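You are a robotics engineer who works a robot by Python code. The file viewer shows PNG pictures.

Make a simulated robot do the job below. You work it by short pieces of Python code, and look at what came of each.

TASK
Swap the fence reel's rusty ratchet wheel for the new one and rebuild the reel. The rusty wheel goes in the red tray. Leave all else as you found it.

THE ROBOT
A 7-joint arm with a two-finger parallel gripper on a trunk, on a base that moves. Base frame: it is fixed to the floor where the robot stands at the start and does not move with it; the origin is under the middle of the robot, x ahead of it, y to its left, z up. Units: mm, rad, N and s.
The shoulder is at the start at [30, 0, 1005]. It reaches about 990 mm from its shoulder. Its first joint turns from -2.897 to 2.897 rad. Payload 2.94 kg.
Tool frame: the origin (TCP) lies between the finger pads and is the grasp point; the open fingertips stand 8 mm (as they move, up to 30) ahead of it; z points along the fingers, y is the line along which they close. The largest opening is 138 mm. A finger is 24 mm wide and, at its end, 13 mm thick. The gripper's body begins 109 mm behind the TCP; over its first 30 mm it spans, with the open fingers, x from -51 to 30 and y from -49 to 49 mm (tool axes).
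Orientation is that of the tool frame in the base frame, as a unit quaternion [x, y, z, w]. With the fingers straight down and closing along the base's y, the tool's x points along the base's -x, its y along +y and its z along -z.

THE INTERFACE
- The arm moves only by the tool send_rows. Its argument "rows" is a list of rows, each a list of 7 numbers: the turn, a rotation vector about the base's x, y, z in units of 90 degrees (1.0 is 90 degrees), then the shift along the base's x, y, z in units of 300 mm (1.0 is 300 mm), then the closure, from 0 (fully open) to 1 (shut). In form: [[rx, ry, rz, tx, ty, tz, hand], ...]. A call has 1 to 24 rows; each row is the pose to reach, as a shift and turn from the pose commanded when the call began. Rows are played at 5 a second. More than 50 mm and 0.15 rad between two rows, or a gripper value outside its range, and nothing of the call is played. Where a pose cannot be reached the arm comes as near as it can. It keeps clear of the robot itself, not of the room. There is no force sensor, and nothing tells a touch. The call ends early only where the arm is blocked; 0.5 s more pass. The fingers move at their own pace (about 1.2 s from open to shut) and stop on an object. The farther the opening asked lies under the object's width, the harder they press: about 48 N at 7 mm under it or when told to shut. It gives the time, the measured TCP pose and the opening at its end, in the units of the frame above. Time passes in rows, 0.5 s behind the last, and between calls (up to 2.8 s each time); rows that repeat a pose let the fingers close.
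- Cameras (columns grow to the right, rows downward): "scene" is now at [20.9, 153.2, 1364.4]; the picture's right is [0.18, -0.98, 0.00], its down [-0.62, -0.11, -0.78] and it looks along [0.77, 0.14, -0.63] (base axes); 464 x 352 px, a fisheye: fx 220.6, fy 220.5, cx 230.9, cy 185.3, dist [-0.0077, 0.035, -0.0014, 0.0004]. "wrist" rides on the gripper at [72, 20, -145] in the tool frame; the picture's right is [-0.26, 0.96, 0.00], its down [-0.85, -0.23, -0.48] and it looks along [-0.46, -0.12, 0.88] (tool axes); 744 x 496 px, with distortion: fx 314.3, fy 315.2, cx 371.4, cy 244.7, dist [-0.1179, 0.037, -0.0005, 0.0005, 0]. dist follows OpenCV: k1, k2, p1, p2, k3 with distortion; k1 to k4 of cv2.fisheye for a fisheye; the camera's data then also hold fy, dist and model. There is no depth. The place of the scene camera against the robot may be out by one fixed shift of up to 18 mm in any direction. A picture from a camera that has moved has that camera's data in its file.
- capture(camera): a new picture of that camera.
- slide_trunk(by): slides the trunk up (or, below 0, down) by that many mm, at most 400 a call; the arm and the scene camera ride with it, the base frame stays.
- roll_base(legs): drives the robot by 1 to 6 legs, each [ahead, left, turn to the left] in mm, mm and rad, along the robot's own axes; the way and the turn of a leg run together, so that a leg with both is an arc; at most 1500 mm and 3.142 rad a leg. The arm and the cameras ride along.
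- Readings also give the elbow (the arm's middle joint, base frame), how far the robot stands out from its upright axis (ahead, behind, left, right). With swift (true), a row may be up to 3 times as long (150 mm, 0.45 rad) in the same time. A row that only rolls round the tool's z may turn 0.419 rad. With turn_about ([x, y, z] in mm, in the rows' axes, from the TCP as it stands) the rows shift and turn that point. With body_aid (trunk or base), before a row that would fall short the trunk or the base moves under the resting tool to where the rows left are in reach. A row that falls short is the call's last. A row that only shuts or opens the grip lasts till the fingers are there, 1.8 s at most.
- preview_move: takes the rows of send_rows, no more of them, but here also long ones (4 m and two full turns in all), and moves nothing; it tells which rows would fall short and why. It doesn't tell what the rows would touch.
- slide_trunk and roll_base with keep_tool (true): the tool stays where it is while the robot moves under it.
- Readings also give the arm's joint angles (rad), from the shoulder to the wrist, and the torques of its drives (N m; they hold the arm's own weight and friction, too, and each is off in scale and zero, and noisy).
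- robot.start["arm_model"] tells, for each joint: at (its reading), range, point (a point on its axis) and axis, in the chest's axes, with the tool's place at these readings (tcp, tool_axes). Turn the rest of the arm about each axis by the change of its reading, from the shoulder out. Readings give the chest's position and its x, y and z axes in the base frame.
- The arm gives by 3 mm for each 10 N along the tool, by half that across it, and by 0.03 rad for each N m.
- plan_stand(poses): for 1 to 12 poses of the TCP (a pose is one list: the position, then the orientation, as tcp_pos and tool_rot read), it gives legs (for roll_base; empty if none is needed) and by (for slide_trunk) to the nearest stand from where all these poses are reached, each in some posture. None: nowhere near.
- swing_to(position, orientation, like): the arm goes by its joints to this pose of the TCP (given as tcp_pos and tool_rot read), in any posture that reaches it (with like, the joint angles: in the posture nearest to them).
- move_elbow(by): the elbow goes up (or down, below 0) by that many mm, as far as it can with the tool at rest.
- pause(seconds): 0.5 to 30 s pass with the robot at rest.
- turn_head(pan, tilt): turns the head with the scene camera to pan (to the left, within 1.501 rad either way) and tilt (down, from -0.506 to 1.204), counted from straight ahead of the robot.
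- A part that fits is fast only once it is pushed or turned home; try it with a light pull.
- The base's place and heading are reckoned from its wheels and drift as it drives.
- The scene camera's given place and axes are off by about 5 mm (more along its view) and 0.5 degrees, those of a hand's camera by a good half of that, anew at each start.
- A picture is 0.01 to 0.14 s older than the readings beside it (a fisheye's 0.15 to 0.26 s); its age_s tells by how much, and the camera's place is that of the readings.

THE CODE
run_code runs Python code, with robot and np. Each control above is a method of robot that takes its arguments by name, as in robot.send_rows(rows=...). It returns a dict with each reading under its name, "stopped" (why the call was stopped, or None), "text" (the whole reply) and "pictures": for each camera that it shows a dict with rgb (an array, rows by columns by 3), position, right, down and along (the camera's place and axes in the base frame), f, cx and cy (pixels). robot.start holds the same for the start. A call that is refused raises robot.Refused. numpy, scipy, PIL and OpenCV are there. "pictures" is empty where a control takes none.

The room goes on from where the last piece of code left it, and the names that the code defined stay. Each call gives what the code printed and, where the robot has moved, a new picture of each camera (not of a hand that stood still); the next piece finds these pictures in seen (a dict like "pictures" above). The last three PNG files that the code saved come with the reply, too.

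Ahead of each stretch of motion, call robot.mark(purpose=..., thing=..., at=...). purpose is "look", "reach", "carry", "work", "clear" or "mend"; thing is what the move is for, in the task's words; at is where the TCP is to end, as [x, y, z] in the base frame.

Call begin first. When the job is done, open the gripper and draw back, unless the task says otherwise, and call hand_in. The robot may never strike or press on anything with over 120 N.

Request:
begin()

```text
The code runs in /workdir/runs/start0.
time_s: 0.0
tcp_pos: [423.4, -173.7, 1016.7]
tool_rot: [0.001, 1.0, 0.0, 0.0]
grip_width: 137.9
joint angles: [0.319, 0.145, -0.106, 1.719, 0.016, 1.278, -0.429]
joint torques: [0.92, -11.52, -0.07, -8.19, -0.13, -0.15, 0.01]
elbow: [109.8, -27.1, 1356.4]
trunk travel left (down, up): [-225.0, 229.0]
robot x, y, heading: [-0.6, -3.3, -0.003]
stands out: [475.0, 283.0, 283.0, 283.0]
chest position: [-0.8, -0.9, 1004.7]
chest axes: [[1.0, 0.0, 0.0], [0.0, 1.0, 0.0], [0.0, 0.0, 1.0]]
head pan, tilt: [0.178, 0.677]
at 0 s; pictures: scene, wrist
```

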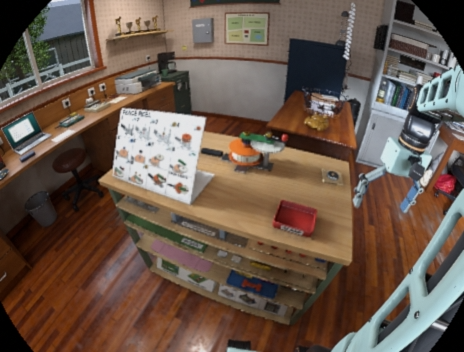

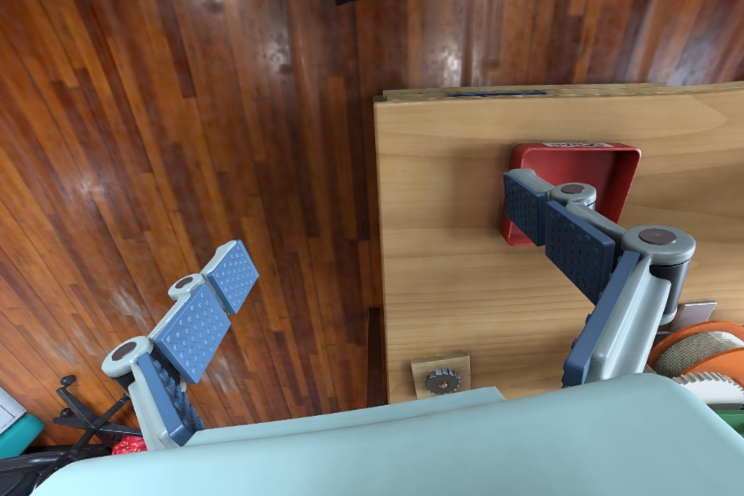

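```python
from PIL import Image
import cv2
print(robot.start.keys())
for k,v in robot.start.items():
    if k!='pictures': print(k, v)
for c,p in robot.start['pictures'].items():
    print(c,{k:(v if k!='rgb' else v.shape) for k,v in p.items()})
def save(p,name,box=None,s=2):
    im=Image.fromarray(p['rgb'] if isinstance(p,dict) else p)
    if box: im=im.crop(box)
    im=im.resize((int(im.width*s),int(im.height*s)),Image.BICUBIC); im.save(name)
P=robot.start['pictures']
save(P['scene'],'a.png',(90,90,370,260),5)
save(P['wrist'],'b.png',(360,60,744,460),3)
```

```text
dict_keys(['stopped', 'text', 'time_s', 'tcp_pos', 'tool_rot', 'grip_width', 'joint angles', 'joint torques', 'elbow', 'trunk travel left (down, up)', 'robot x, y, heading', 'stands out', 'chest position', 'chest axes', 'head pan, tilt', 'pictures', 'arm_model'])
stopped None
text time_s: 0.0
tcp_pos: [423.4, -173.7, 1016.7]
tool_rot: [0.001, 1.0, 0.0, 0.0]
grip_width: 137.9
joint angles: [0.319, 0.145, -0.106, 1.719, 0.016, 1.278, -0.429]
joint torques: [0.92, -11.52, -0.07, -8.19, -0.13, -0.15, 0.01]
elbow: [109.8, -27.1, 1356.4]
trunk travel left (down, up): [-225.0, 229.0]
robot x, y, heading: [-0.6, -3.3, -0.003]
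stands out: [475.0, 283.0, 283.0, 283.0]
chest position: [-0.8, -0.9, 1004.7]
chest axes: [[1.0, 0.0, 0.0], [0.0, 1.0, 0.0], [0.0, 0.0, 1.0]]
head pan, tilt: [0.178, 0.677]
time_s 0.0
tcp_pos [423.4, -173.7, 1016.7]
tool_rot [0.001, 1.0, 0.0, 0.0]
grip_width 137.9
joint angles [0.319, 0.145, -0.106, 1.719, 0.016, 1.278, -0.429]
joint torques [0.92, -11.52, -0.07, -8.19, -0.13, -0.15, 0.01]
elbow [109.8, -27.1, 1356.4]
trunk travel left (down, up) [-225.0, 229.0]
robot x, y, heading [-0.6, -3.3, -0.003]
stands out [475.0, 283.0, 283.0, 283.0]
chest position [-0.8, -0.9, 1004.7]
chest axes [[1.0, 0.0, 0.0], [0.0, 1.0, 0.0], [0.0, 0.0, 1.0]]
head pan, tilt [0.178, 0.677]
arm_model {'at': [0.31974, 0.14556, -0.10612, 1.71915, 0.01606, 1.27723, -0.429], 'range': [[-2.86234, 2.86234], [-1.46608, 2.05949], [-2.56563, 2.56563], [0.03491, 2.56563], [-2.86234, 2.86234], [-2.00713, 2.00713], [-3.00197, 3.00197]], 'point': [[30.0, 0.0, -140.0], [30.0, 0.0, 0.0], [44.9, -4.9, 106.9], [110.4, -30.4, 351.3], [217.1, -78.7, 351.6], [424.3, -173.5, 282.9], [424.3, -173.6, 212.9]], 'axis': [[0.0, 0.0, -1.0], [0.3144, 0.9493, 0.0], [0.1378, -0.0456, 0.9894], [0.412, 0.9111, -0.0154], [0.8705, -0.3985, -0.2889], [0.4163, 0.9092, 0.0], [0.0004, -0.0003, -1.0]], 'slides': [False, False, False, False, False, False, False], 'tcp': [424.4, -173.6, 10.9], 'tool_axes': [[-1.0, 0.0002, -0.0004], [0.0002, 1.0, -0.0003], [0.0004, -0.0003, -1.0]]}
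scene {'position': array([  20.9,  153.2, 1364.4]), 'right': array([ 0.1778, -0.9841,  0.    ]), 'down': array([-0.617 , -0.1115, -0.779 ]), 'along': array([ 0.7666,  0.1385, -0.627 ]), 'f': 220.6, 'cx': 230.9, 'cy': 185.3, 'fy': 220.5, 'dist': array([-0.0077,  0.035 , -0.0014,  0.0004]), 'model': 'fisheye', 'age_s': 0.202, 'rgb': (352, 464, 3)}
wrist {'position': array([ 351.4, -154.4, 1160. ]), 'right': array([ 0.2607,  0.9654, -0.0018]), 'down': array([ 0.8491, -0.2285,  0.4762]), 'along': array([ 0.4593, -0.1257, -0.8794]), 'f': 314.3, 'cx': 371.4, 'cy': 244.7, 'fy': 315.2, 'dist': array([-0.1179,  0.037 , -0.0005,  0.0005,  0.    ]), 'model': 'radial', 'age_s': 0.049, 'rgb': (496, 744, 3)}
at 0 s; pictures: a.png, b.png
```

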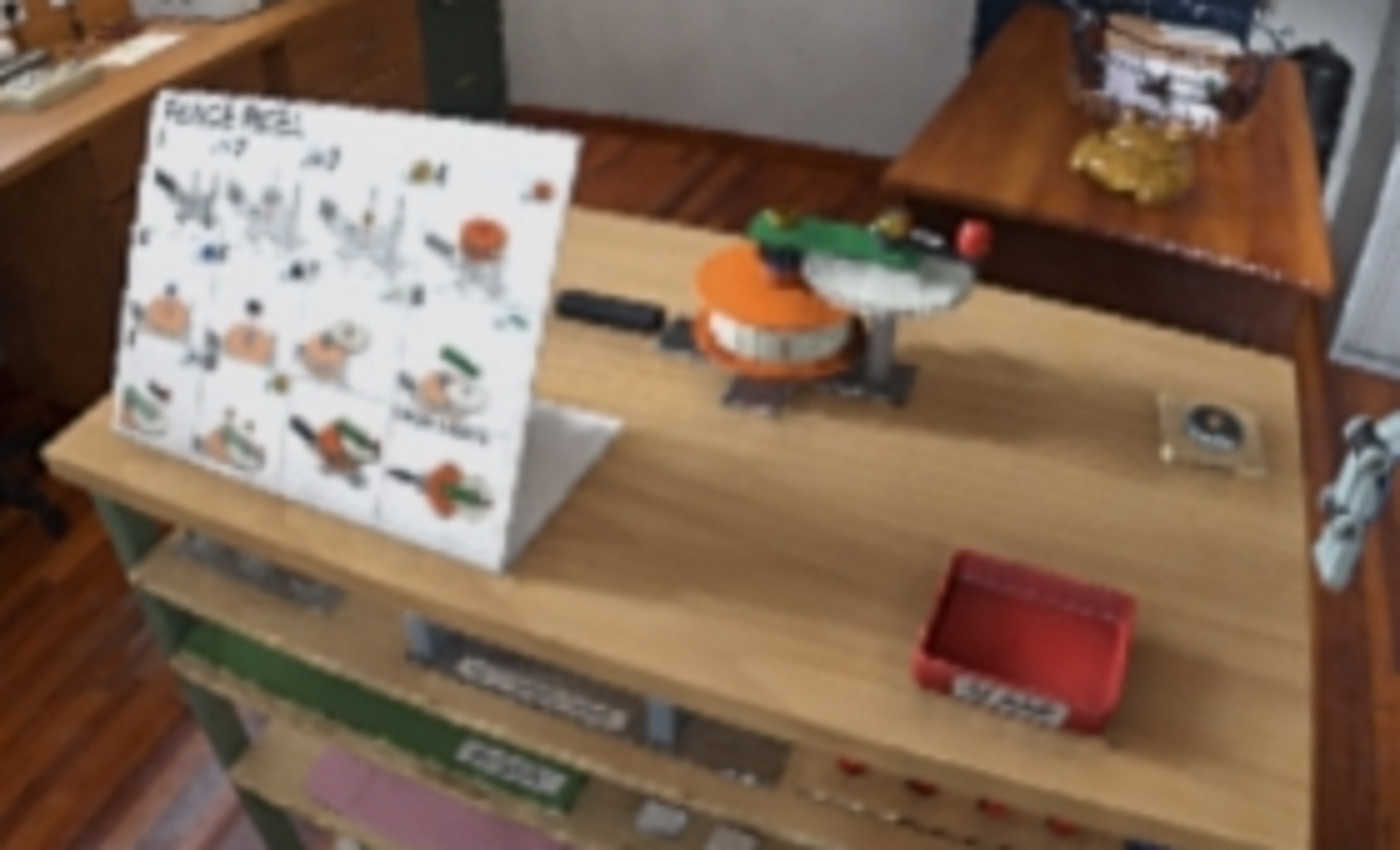

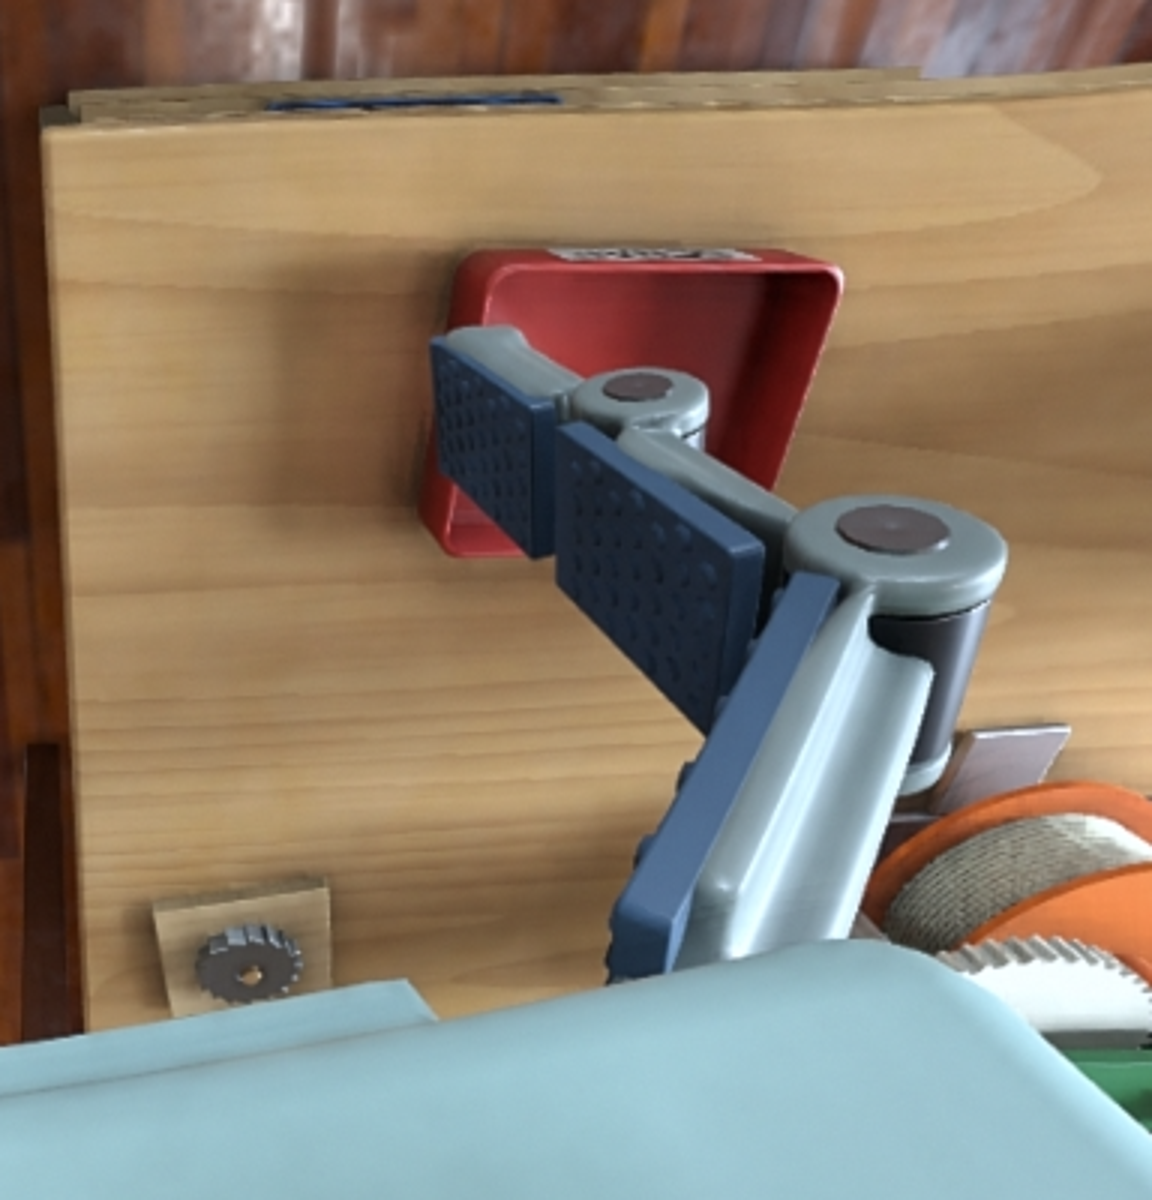

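```python
from scipy.spatial.transform import Rotation as Rot
np.set_printoptions(precision=2,suppress=True,linewidth=160)
def K(p): return np.array([[p['f'],0,p['cx']],[0,p.get('fy',p['f']),p['cy']],[0,0,1.]])
def Rc(p): return np.array([p['right'],p['down'],p['along']],float).T
def ray(p,uv):
    uv=np.array(uv,float).reshape(-1,1,2)
    if p['model']=='fisheye': n=cv2.fisheye.undistortPoints(uv,K(p),np.array(p['dist'],float))
    else: n=cv2.undistortPointsIter(uv,K(p),np.array(p['dist'],float),None,None,(cv2.TERM_CRITERIA_COUNT|cv2.TERM_CRITERIA_EPS,100,1e-9))
    n=n.reshape(-1,2); d=np.c_[n,np.ones(len(n))]@Rc(p).T
    d/=np.linalg.norm(d,axis=1)[:,None]
    return d[0] if len(d)==1 else d
def proj(p,X):
    X=np.array(X,float).reshape(-1,3); c=(X-p['position'])@Rc(p)
    if p['model']=='fisheye': uv,_=cv2.fisheye.projectPoints(c.reshape(-1,1,3),np.zeros(3),np.zeros(3),K(p),np.array(p['dist'],float))
    else: uv,_=cv2.projectPoints(c.reshape(-1,1,3),np.zeros(3),np.zeros(3),K(p),np.array(p['dist'],float))
    uv=uv.reshape(-1,2)
    return uv[0] if len(uv)==1 else uv
def onz(p,uv,z):
    d=np.atleast_2d(ray(p,uv)); t=(z-p['position'][2])/d[:,2]
    r=p['position']+d*t[:,None]
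    return r[0] if len(r)==1 else r
def tri(obs):
    A=np.zeros((3,3));b=np.zeros(3)
    for p,uv in obs:
        d=ray(p,uv);M=np.eye(3)-np.outer(d,d);A+=M;b+=M@p['position']
    X=np.linalg.solve(A,b)
    return X,[np.round(proj(p,X)-uv,1) for p,uv in obs]
S0,W0=P['scene'],P['wrist']
print('new wheel',tri([(S0,(90+1213/5,90+425/5)),(W0,(360+250/3,60+968/3))]))
print('table near right corner',tri([(S0,(351,262)),(W0,(375,103))]))
print('tray front-left top',tri([(S0,(90+918/5,90+655/5)),(W0,(360+838/3,60+270/3))]))
print('tray front-right top',tri([(S0,(90+1118/5,90+700/5)),(W0,(360+492/3,60+270/3))]))
print('plate',tri([(S0,(90+1263/5,90+475/5)),(W0,(360+153/3,60+905/3))]))
print('foot',tri([(S0,(90+722/5,90+403/5)),(W0,(360+1068/3,60+727/3))]))
```

```text
new wheel (array([ 802.2 , -153.97,  837.21]), [array([0.1, 1.7]), array([1.7, 4.6])])
table near right corner (array([ 376.89, -153.28,  826.06]), [array([1.3, 1.1]), array([4.8, 2.7])])
tray front-left top (array([483.61, 100.3 , 854.29]), [array([0.7, 2.3]), array([5.5, 5.3])])
tray front-right top (array([452.22, -24.73, 866.16]), [array([1.3, 2.6]), array([7. , 6.3])])
plate (array([ 751.78, -194.98,  826.38]), [array([0.3, 2. ]), array([2.5, 4.9])])
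foot (array([760.79, 271.98, 830.13]), [array([0. , 1.9]), array([4.2, 4.8])])
at 0 s; pictures: none, as the robot has not moved
```

```python
def s5(u,v): return (90+u/5,90+v/5)
for n,uv in dict(tblNL=s5(42,455),tblFR=s5(1293,360),tblNR=(351,262),shBL=s5(113,432),shBR=s5(503,572),shBack=s5(622,422),foot=s5(722,403),foot2=s5(780,413),footR=s5(905,403),footR2=s5(918,368),handleEnd=s5(560,310)).items():
    print(n,onz(S0,uv,826))
for z in (1000,1020,1040,1060,1080,1100):
    print(z,onz(S0,s5(160,92),z),onz(S0,s5(582,138),z))
for z in (880,900,920,940,960,980):
    print(z,'nutL',onz(S0,s5(782,220),z),'nutR',onz(S0,s5(892,222),z),'knob',onz(S0,s5(973,235),z))
```

```text
tblNL [602.6 871.8 826. ]
tblFR [ 970.31 -280.77  826.  ]
tblNR [ 380.71 -149.46  826.  ]
shBL [646.93 815.38 826.  ]
shBR [546.94 393.99 826.  ]
shBack [738.16 352.53 826.  ]
foot [779.95 275.22 826.  ]
foot2 [774.31 224.79 826.  ]
footR [809.2  120.23 826.  ]
footR2 [867.39 110.11 826.  ]
handleEnd [908.94 456.77 826.  ]
1000 [1068.19  999.29 1000.  ] [ 927.65  429.67 1000.  ]
1020 [1010.71  952.85 1020.  ] [ 877.89  414.5  1020.  ]
1040 [ 953.23  906.41 1040.  ] [ 828.12  399.33 1040.  ]
1060 [ 895.75  859.98 1060.  ] [ 778.35  384.15 1060.  ]
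1080 [ 838.27  813.54 1080.  ] [ 728.59  368.98 1080.  ]
1100 [ 780.79  767.1  1100.  ] [ 678.82  353.8  1100.  ]
880 nutL [1035.45  256.65  880.  ] nutR [1055.68  145.4   880.  ] knob [1045.65   61.93  880.  ]
900 nutL [993.56 252.38 900.  ] nutR [1012.96  145.72  900.  ] knob [1003.34   65.7   900.  ]
920 nutL [951.67 248.11 920.  ] nutR [970.23 146.04 920.  ] knob [961.03  69.47 920.  ]
940 nutL [909.79 243.84 940.  ] nutR [927.51 146.36 940.  ] knob [918.72  73.24 940.  ]
960 nutL [867.9  239.57 960.  ] nutR [884.78 146.69 960.  ] knob [876.41  77.   960.  ]
980 nutL [826.01 235.3  980.  ] nutR [842.06 147.01 980.  ] knob [834.1   80.77 980.  ]
at 0 s; pictures: none, as the robot has not moved
```

```python
for uv in [(375,103),(500,98),(620,96),(740,90)]: print(onz(W0,uv,826))
save(S0,'a.png',(90,150,400,352),4)
for uv in [(152,270),(289,325),(220,303)]: print('floor',onz(S0,uv,0))
print('desk',onz(S0,(268,126),750),onz(S0,(356,149),750))
AM=robot.start['arm_model']
def fk(q,chest=np.zeros(3)):
    T=np.eye(4)
    for i in range(7):
        a=np.array(AM['axis'][i]);a=a/np.linalg.norm(a);p=np.array(AM['point'][i])
        R=Rot.from_rotvec(a*(q[i]-AM['at'][i])).as_matrix();M=np.eye(4);M[:3,:3]=R;M[:3,3]=p-R@p
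        T=T@M
    E=np.eye(4);E[:3,:3]=np.array(AM['tool_axes']).T;E[:3,3]=AM['tcp']
    return T@E
for q4 in (0.035,0.2,0.3,0.4,0.5,0.7,0.9):
    T=fk([0,0,0,q4,0,0,0]); w=T[:3,3]-272*T[:3,2]; print(q4,w,np.linalg.norm(w-[30,0,0]))
print(robot.plan_stand(poses=[[850,240,850,0,1,0,0],[850,240,1050,0,1,0,0],[870,140,980,0,1,0,0]]))
```

```text
[ 373.23 -157.26  826.  ]
[398.97 -35.   826.  ]
[425.18  89.2  826.  ]
[450.73 208.85 826.  ]
floor [641.39 836.66   0.  ]
floor [ 423.88 -131.4     0.  ]
floor [512.92 311.84   0.  ]
desk [1473.25  150.48  750.  ] [1291.14 -450.05  750.  ]
0.035 [ 42.27   0.03 711.05] 711.1599814481144
0.2 [100.22   0.03 709.89] 713.3551636251575
0.3 [134.97   0.04 704.55] 712.323969291353
0.4 [169.01   0.04 695.76] 709.5126857232937
0.5 [202.     0.04 683.62] 704.928343846394
0.7 [263.54   0.04 649.8 ] 690.4907529250614
0.9 [317.13   0.04 604.42] 669.1555454165095
{'stopped': None, 'text': 'legs: None\nby: None', 'legs': None, 'by': None, 'pictures': {}}
at 0 s; pictures: scene, wrist, a.png
```

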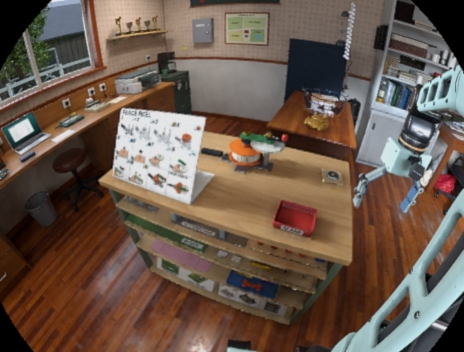

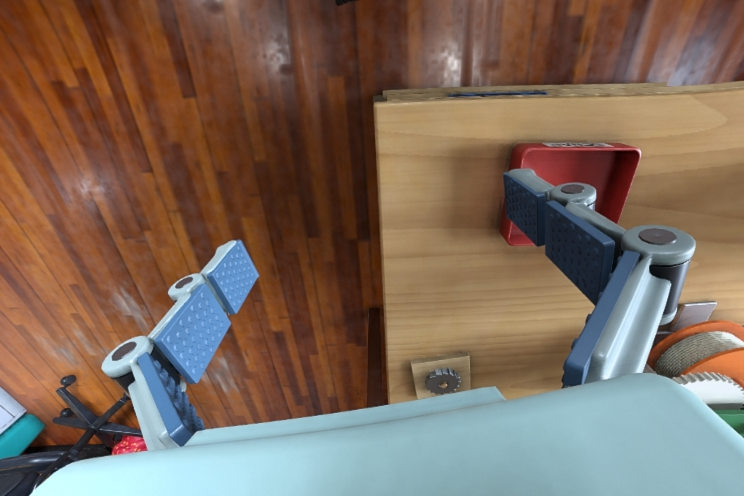

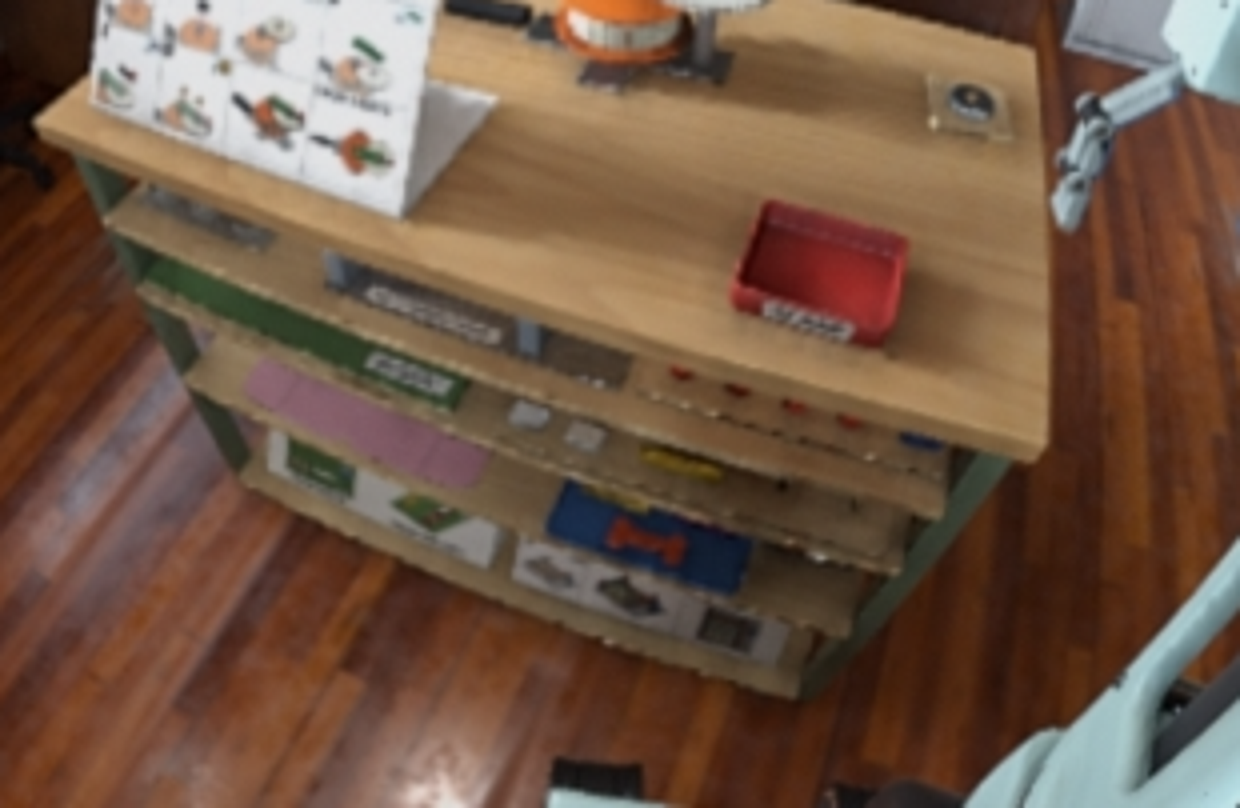

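```python
for z in (50,100,150,200): print(z,onz(S0,(228,341),z),onz(S0,(250,342),z))
for pose in ([850,240,850,0,1,0,0],[850,240,950,0,1,0,0],[850,240,1050,0,1,0,0],[870,140,980,0,1,0,0],[802,-154,840,0,1,0,0],[800,200,900,0,1,0,0],[750,200,900,0,1,0,0],[700,200,900,0,1,0,0]):
    print(pose,robot.plan_stand(poses=[pose])['text'].replace('\n',' '))
```

```text
50 [267.03 214.01  50.  ] [280.95  92.41  50.  ]
100 [257.67 211.7  100.  ] [271.06  94.72 100.  ]
150 [248.3  209.39 150.  ] [261.17  97.03 150.  ]
200 [238.94 207.07 200.  ] [251.28  99.35 200.  ]
[850, 240, 850, 0, 1, 0, 0] legs: [[150.0, 150.0, 0.0]] by: 100.0
[850, 240, 950, 0, 1, 0, 0] legs: [[150.0, 150.0, 0.0]] by: 200.0
[850, 240, 1050, 0, 1, 0, 0] legs: [[225.0, 525.0, 0.0]] by: 200.0
[870, 140, 980, 0, 1, 0, 0] legs: None by: None
[802, -154, 840, 0, 1, 0, 0] legs: [[300.0, -450.0, 0.0]] by: 0.0
[800, 200, 900, 0, 1, 0, 0] legs: [[150.0, 150.0, 0.0]] by: 100.0
[750, 200, 900, 0, 1, 0, 0] legs: [[150.0, 150.0, 0.0]] by: 100.0
[700, 200, 900, 0, 1, 0, 0] legs: [[150.0, 150.0, 0.0]] by: 0.0
at 0 s; pictures: scene, wrist
```

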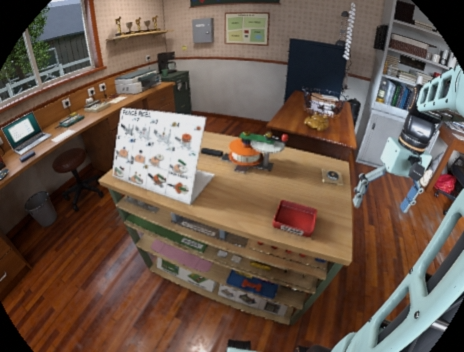

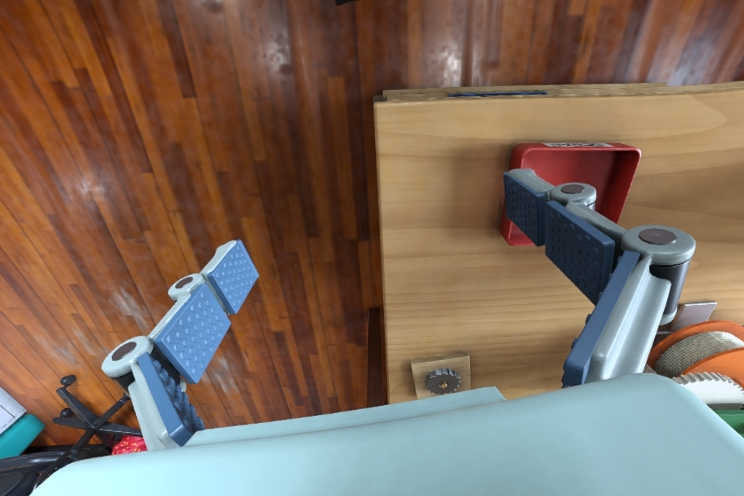

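```python
TH=-0.2087
O=np.array([373.2,-157.3,0]);eu=np.array([-np.sin(TH),np.cos(TH),0]);ev=np.array([np.cos(TH),np.sin(TH),0]);ez=np.array([0,0,1.])
def W(v,u,z): return O+v*ev+u*eu+z*ez
def T_(X): X=np.array(X,float);d=X-O; return np.stack([d@ev,d@eu,X[...,2]],-1)
def leg_to(cur,tgt):
    th=tgt[2]-cur[2];d=np.array(tgt[:2])-cur[:2];c,s=np.cos(cur[2]),np.sin(cur[2]);d=np.array([c*d[0]+s*d[1],-s*d[0]+c*d[1]])
    if abs(th)<1e-5: return [float(d[0]),float(d[1]),0.]
    V=np.array([[np.sin(th),-(1-np.cos(th))],[1-np.cos(th),np.sin(th)]])/th
    a=np.linalg.solve(V,d);return [float(a[0]),float(a[1]),float(th)]
b=W(-308,410,0)
leg=leg_to(np.array([0,0,0.]),[b[0],b[1],TH]);print(b,leg)
robot.mark(purpose='reach',thing='fence reel',at=W(115,236,1017).tolist())
r=robot.roll_base(legs=[leg]);print(r['text'])
```

```text
[156.83 307.62   0.  ] [124.16093044654124, 322.8653432414259, -0.2087]
time_s: 3.4
tcp_pos: [538.0, 50.3, 1015.1]
tool_rot: [0.103, 0.995, 0.0, 0.0]
grip_width: 137.9
joint angles: [0.319, 0.145, -0.106, 1.719, 0.016, 1.278, -0.429]
joint torques: [0.96, -11.54, -0.01, -8.75, -0.02, -0.14, -0.06]
elbow: [259.2, 255.3, 1357.0]
trunk travel left (down, up): [-225.0, 229.0]
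robot x, y, heading: [159.9, 305.2, -0.207]
stands out: [475.0, 283.0, 283.0, 283.0]
chest position: [158.5, 307.4, 1005.5]
chest axes: [[0.9789, -0.2044, 0.0001], [0.2044, 0.9789, 0.0004], [-0.0002, -0.0003, 1.0]]
head pan, tilt: [0.178, 0.677]
at 3 s; pictures: scene, wrist
```

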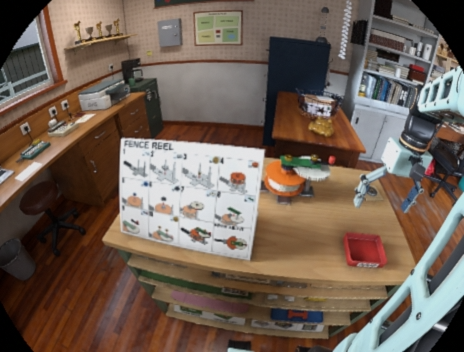

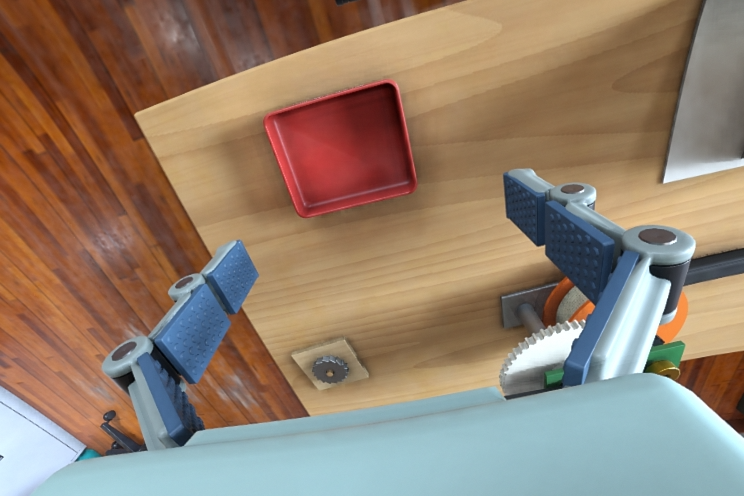

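```python
S1,W1=seen['scene'],seen['wrist']
save(S1,'a.png',(110,130,280,270),8)
save(S1,'b.png',(255,140,345,215),12)
save(W1,'c.png',(480,230,744,420),5)
def sh(n,obs):
    X,e=tri(obs);print(n,T_(X),[x.tolist() for x in e]);return X
sh('corner',[(W0,(375,103)),(W1,(135,115))])
sh('wheel',[(W0,(360+250/3,60+972/3)),(W1,(330.5,373))])
sh('plate',[(W0,(360+153/3,60+905/3)),(W1,(291,354))])
sh('shTL',[(S0,s5(160,92)),(S1,(120,138.5))])
sh('shTR',[(S0,s5(582,138)),(S1,(265,150))])
sh('shBR',[(S0,s5(503,572)),(S1,(251,261))])
sh('shBL',[(S0,s5(113,432)),(S1,(121,232))])
sh('knob',[(S0,s5(973,238)),(S1,(331.5,160.5))])
```

```text
corner [  3.2   -0.46 813.1 ] [[-0.4, 2.4], [-0.6, -2.3]]
wheel [419.22  90.14 832.34] [[-0.1, 0.9], [0.0, -1.0]]
plate [376.61  38.19 819.73] [[-0.1, 1.0], [0.0, -1.1]]
shTL [ 220.01 1007.55 1091.52] [[-0.3, 0.6], [0.3, -0.9]]
shTR [ 194.88  564.98 1097.67] [[-0.2, 0.4], [0.2, -0.6]]
shBR [ 41.44 566.19 840.26] [[-0.3, 0.4], [0.2, -0.5]]
shBL [ 54.07 989.99 838.61] [[-0.2, 0.1], [0.2, -0.2]]
knob [381.38 326.08 984.94] [[-0.2, 0.4], [0.1, -0.5]]
at 3 s; pictures: a.png, b.png, c.png
```

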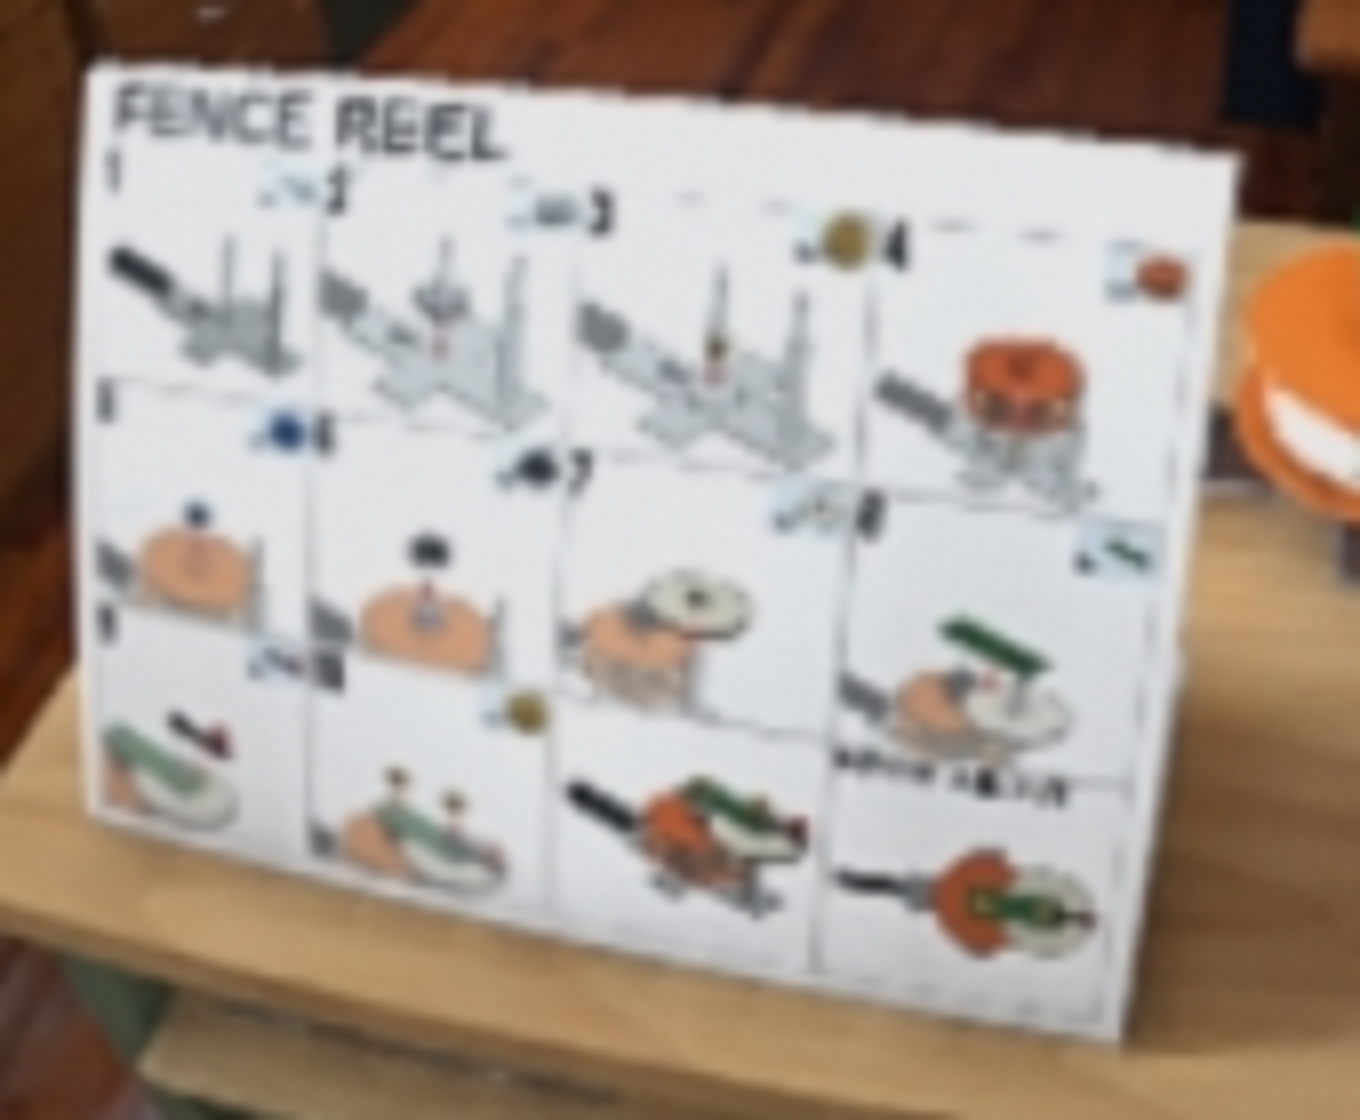

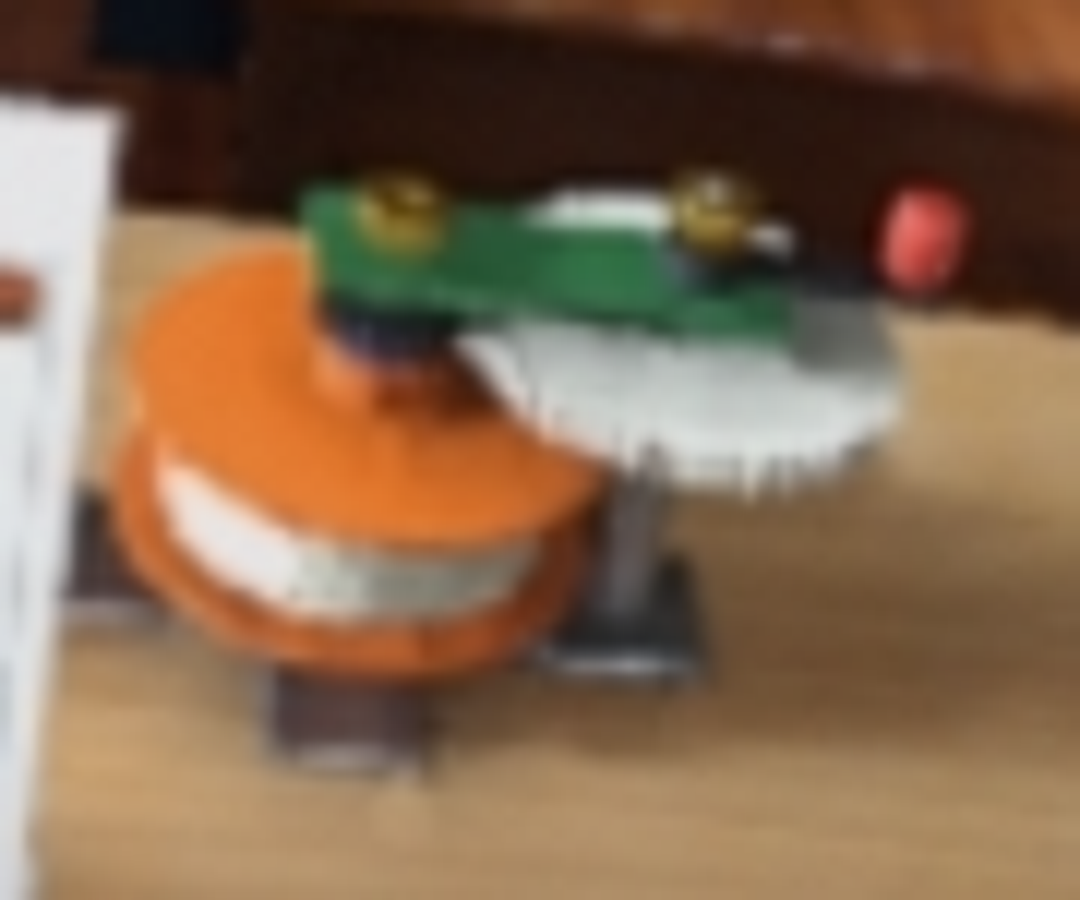

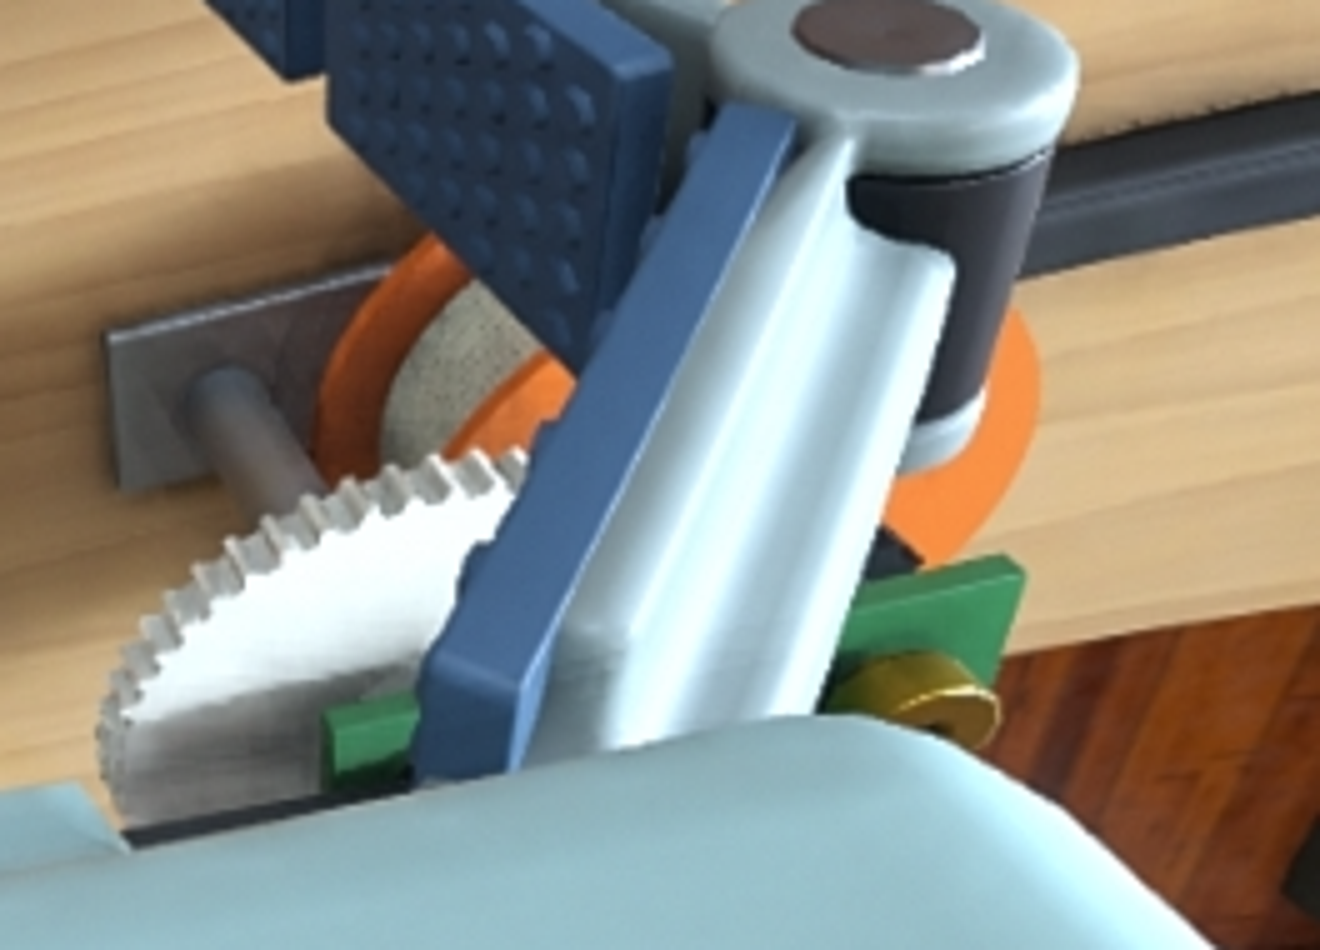

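```python
from scipy.spatial.transform import Slerp
import pickle
RT=Rot.from_rotvec([0,0,TH])
RD=Rot.from_matrix(np.array([[-1,0,0],[0,1,0],[0,0,-1.]]))
def ori(yaw=0,lean=0,roll=0):
    # yaw about the vertical (deg, bench axes), lean: fingers tip towards the tool's forward
    return RT*Rot.from_euler('z',yaw,degrees=True)*Rot.from_euler('y',-lean,degrees=True)*Rot.from_euler('x',roll,degrees=True)*RD
class St: pass
st=St(); LOG=[]
def sync(r,g=None):
    st.p=np.array(r['tcp_pos'],float);st.R=Rot.from_quat(r['tool_rot'])
    if g is not None: st.g=g
    st.r=r
def plan(wps,p0=None,R0=None,g0=None):
    """wps: dicts p (bench v,u,z), R, g, step (mm/row), rad (corner rounding), hold (extra rows)"""
    p=st.p if p0 is None else p0;R=st.R if R0 is None else R0;g=st.g if g0 is None else g0
    Ps=[p];Rs=[R];Gs=[g];Ss=[];rads=[0]
    for w in wps:
        Ps.append(W(*w['p']) if 'p' in w else Ps[-1]);Rs.append(w.get('R',Rs[-1]));Gs.append(w.get('g',Gs[-1]));Ss.append(w.get('step',44));rads.append(w.get('rad',0))
    n=len(wps);L=[np.linalg.norm(Ps[i+1]-Ps[i]) for i in range(n)]
    sl=Slerp(np.arange(n+1),Rot.concatenate(Rs))
    s=np.linspace(0,n,400*n+1);i=np.minimum(s.astype(int),n-1);f=s-i
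    Pa=np.array(Ps);X=Pa[i]+(Pa[i+1]-Pa[i])*f[:,None]
    for k in range(1,n):
        if rads[k]>0 and L[k-1]>1e-6 and L[k]>1e-6:
            a=min(rads[k]/L[k-1],0.5 if k>1 else 0.9);b=min(rads[k]/L[k],0.5 if k<n-1 else 0.9)
            m=(s>k-a)&(s<k+b);t=np.where(s[m]<k,(s[m]-(k-a))/a/2,0.5+(s[m]-k)/b/2)[:,None]
            A=Pa[k]+(Pa[k-1]-Pa[k])*a;B=Pa[k]+(Pa[k+1]-Pa[k])*b
            X[m]=(1-t)**2*A+2*t*(1-t)*Pa[k]+t**2*B
    RR=sl(s);G=np.interp(s,np.arange(n+1),Gs)
    dp=np.linalg.norm(np.diff(X,axis=0),axis=1);dr=(RR[1:]*RR[:-1].inv()).magnitude()
    dt=np.maximum(np.maximum(dp/np.array(Ss)[i[:-1]],dr/0.135),1e-7)
    # ease in and out
    t=np.r_[0,np.cumsum(dt)];Tt=t[-1];e=min(1.0,Tt/2)
    tt=np.where(t<e/2,np.sqrt(2*e*t),np.where(t>Tt-e/2,Tt+e-np.sqrt(2*e*np.maximum(Tt-t,0)),t+e/2))
    N=max(1,int(np.ceil(tt[-1]-1e-6)));q=np.interp(np.arange(1,N+1)*tt[-1]/N,tt,s)
    out=[(np.array([np.interp(x,s,X[:,c]) for c in range(3)]),sl([min(x,n)])[0],float(np.interp(x,s,G))) for x in q]
    out[-1]=(Ps[-1],Rs[-1],float(Gs[-1]))
    return out
def torows(seq,p0,R0):
    return [[*map(float,(R*R0.inv()).as_rotvec()/(np.pi/2)),*map(float,(p-p0)/300),float(np.clip(g,0,1))] for p,R,g in seq]
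def show(r):
    e=(Rot.from_quat(r['tool_rot'])*st.R.inv()).as_rotvec()
    print('t',r['time_s'],'tcp',T_(r['tcp_pos']),'cmd',T_(st.p),'rot err',np.round(e*1000,0),'grip',r['grip_width'],'stopped',r['stopped'])
    print('   q',r['joint angles'],'tau',r['joint torques'],'trunk',r['trunk travel left (down, up)'])
def play(seq,**kw):
    while seq:
        part,seq=seq[:24],seq[24:]
        r=robot.send_rows(rows=torows(part,st.p,st.R),**kw)
        st.p,st.R,st.g=part[-1];st.r=r;LOG.append((st.p.copy(),st.R,st.g,{k:v for k,v in r.items() if k!='pictures'}))
        show(r)
        if r['stopped']:
            print(r['text']);raise RuntimeError('stopped')
    return r
def go(*wps,extra=(),**kw):
    seq=plan(list(wps))
    for g in extra: seq.append((seq[-1][0],seq[-1][1],g))
    return play(seq,**kw)
def prev(*wps):
    seq=plan(list(wps));print('rows',len(seq))
    if len(seq)>24: seq=[seq[int(round(i))] for i in np.linspace(0,len(seq)-1,24)]
    print(robot.preview_move(rows=torows(seq,st.p,st.R))['text'])
def mark(pu,th,at): robot.mark(purpose=pu,thing=th,at=[float(x) for x in W(*at)])
sync(r,0.0)
Rct=Rot.from_quat(r['tool_rot']).as_matrix().T@Rc(W1); pct=Rot.from_quat(r['tool_rot']).inv().apply(W1['position']-st.p)
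print(Rct,pct)
Rlook=ori(15,32)
cam=W(-90,810,1135);tcp=cam-Rlook.apply(pct);print(T_(tcp))
fake=dict(W1);M=Rlook.as_matrix()@Rct;fake.update(position=cam,right=M[:,0],down=M[:,1],along=M[:,2])
print(proj(fake,[W(210,1005,1095),W(200,565,1095),W(45,566,835),W(50,990,835)]))
prev(dict(p=(20,520,1060),R=ori(8,20),rad=150),dict(p=T_(tcp),R=Rlook))
```

```text
[[-0.26 -0.85 -0.46]
 [ 0.97 -0.23 -0.13]
 [ 0.   -0.48  0.88]] [  71.57   19.76 -145.4 ]
[  48.16  826.56 1049.62]
[[550.01 345.47]
 [ 71.39 406.27]
 [ 33.28  52.48]
 [506.14  37.76]]
rows 15
every row is in reach
at 3 s; pictures: scene, wrist
```

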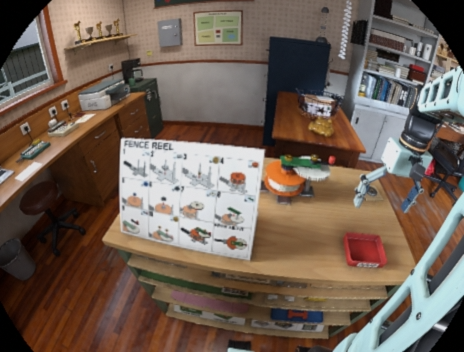

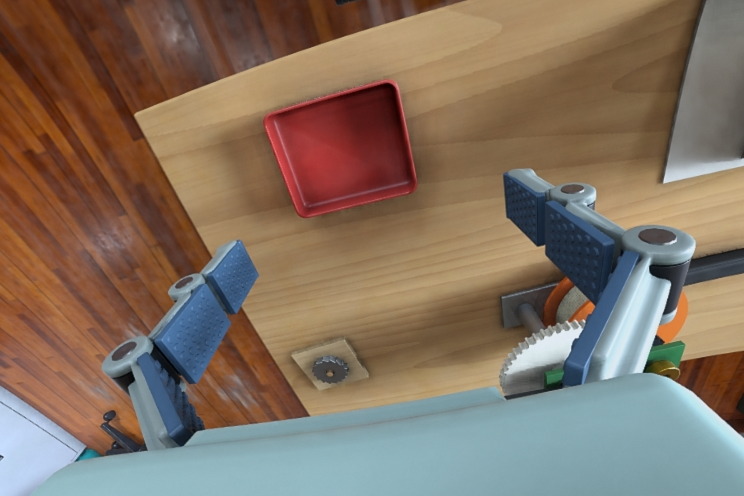

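```python
mark('look','assembly sheet of the fence reel',(45,812,1052))
r=go(dict(p=(20,520,1060),R=ori(8,20),rad=150),dict(p=(45,812,1052),R=Rlook))
Wsh=robot.capture(camera='wrist')['pictures']['wrist']
im=Wsh['rgb'][::-1,::-1]
save(im,'a.png',(150,60,744,496),2.5)
```

```text
t 9.4 tcp [  46.51  812.77 1052.3 ] cmd [  45.  812. 1052.] rot err [-4.  5. -4.] grip 137.9 stopped None
   q [-1.845, 1.531, -2.334, 1.799, 1.477, 1.763, -0.25] tau [0.5, -15.76, -8.12, -1.29, 0.21, -1.05, -0.01] trunk [-225.0, 229.0]
at 9 s; pictures: scene, wrist, a.png
```

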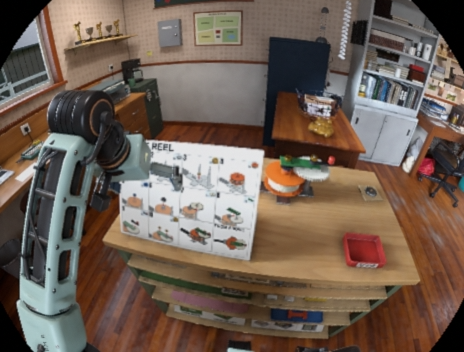

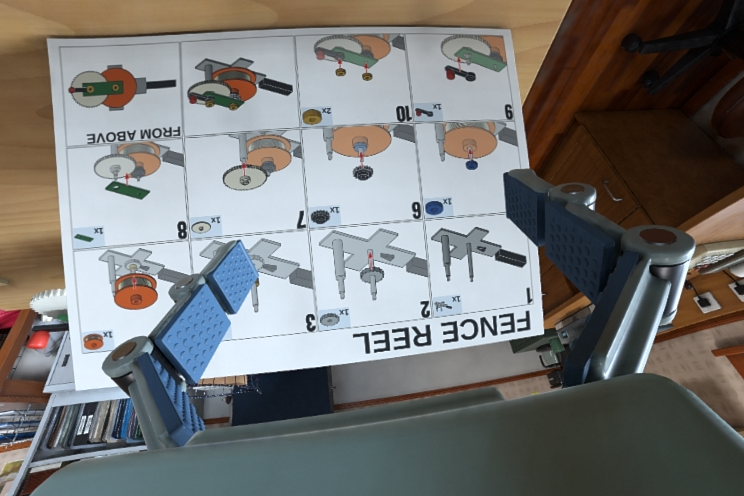

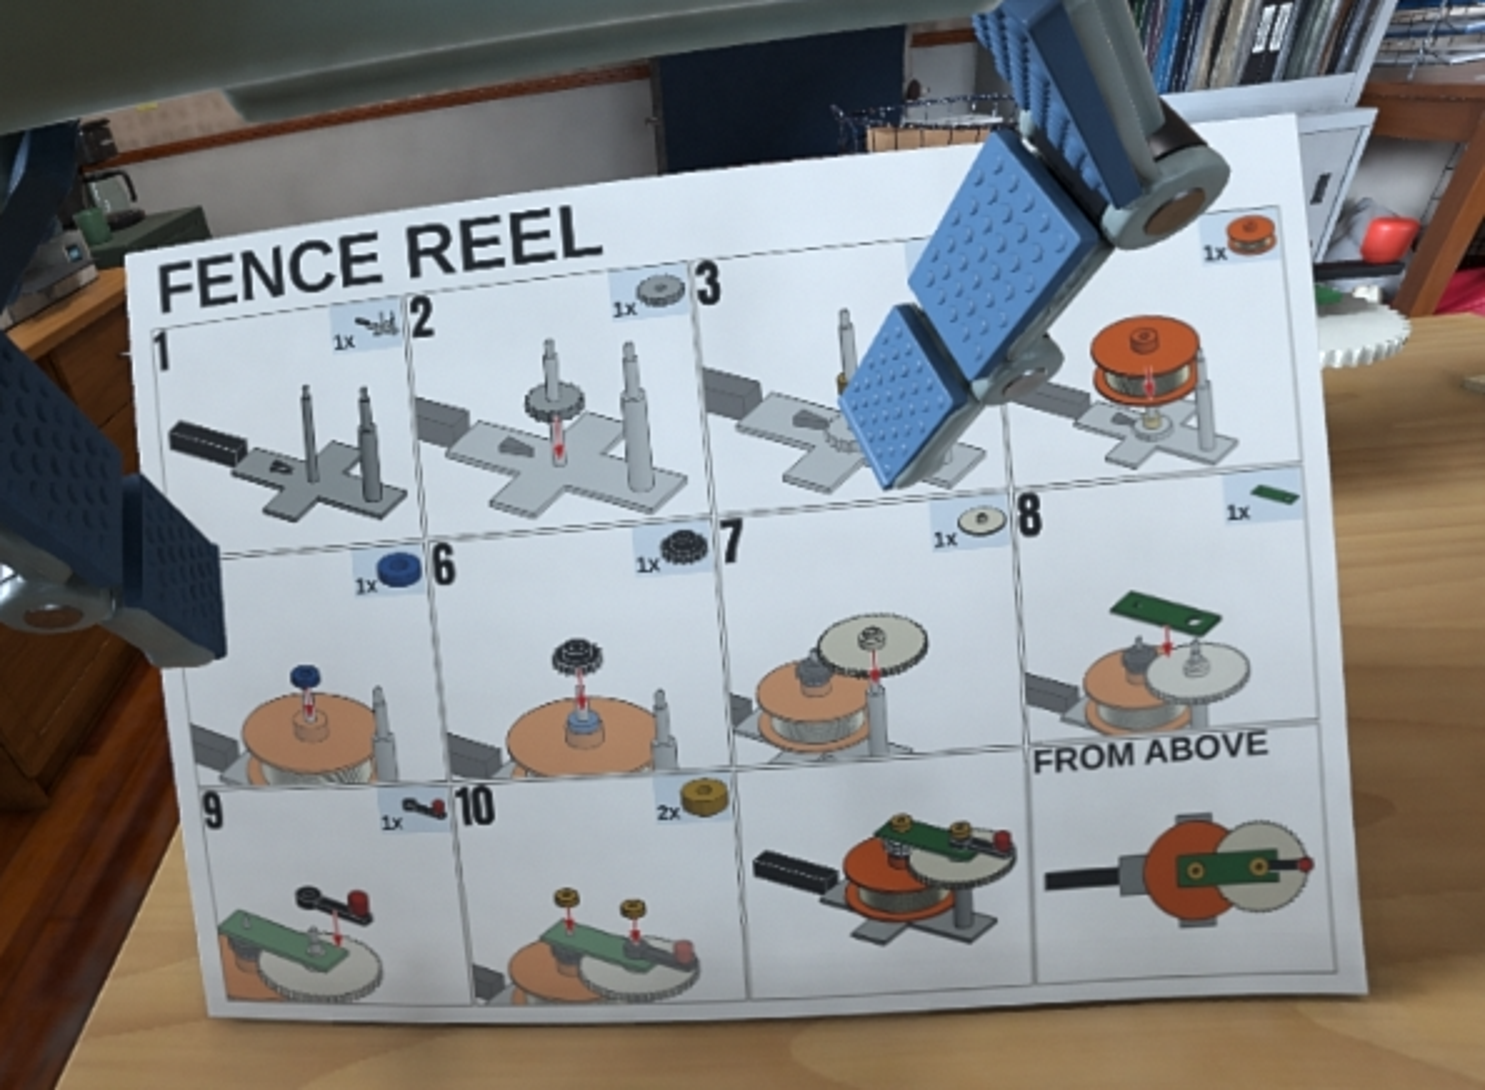

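```python
def box(x0,y0,x1,y1): return (int(150+x0/2.5),int(60+y0/2.5),int(150+x1/2.5),int(60+y1/2.5))
save(im,'a.png',box(150,250,900,540),5)
save(im,'b.png',box(430,470,1320,780),4.5)
save(im,'c.png',box(200,740,1340,1010),3.6)
```

```text
at 9 s; pictures: a.png, b.png, c.png
```

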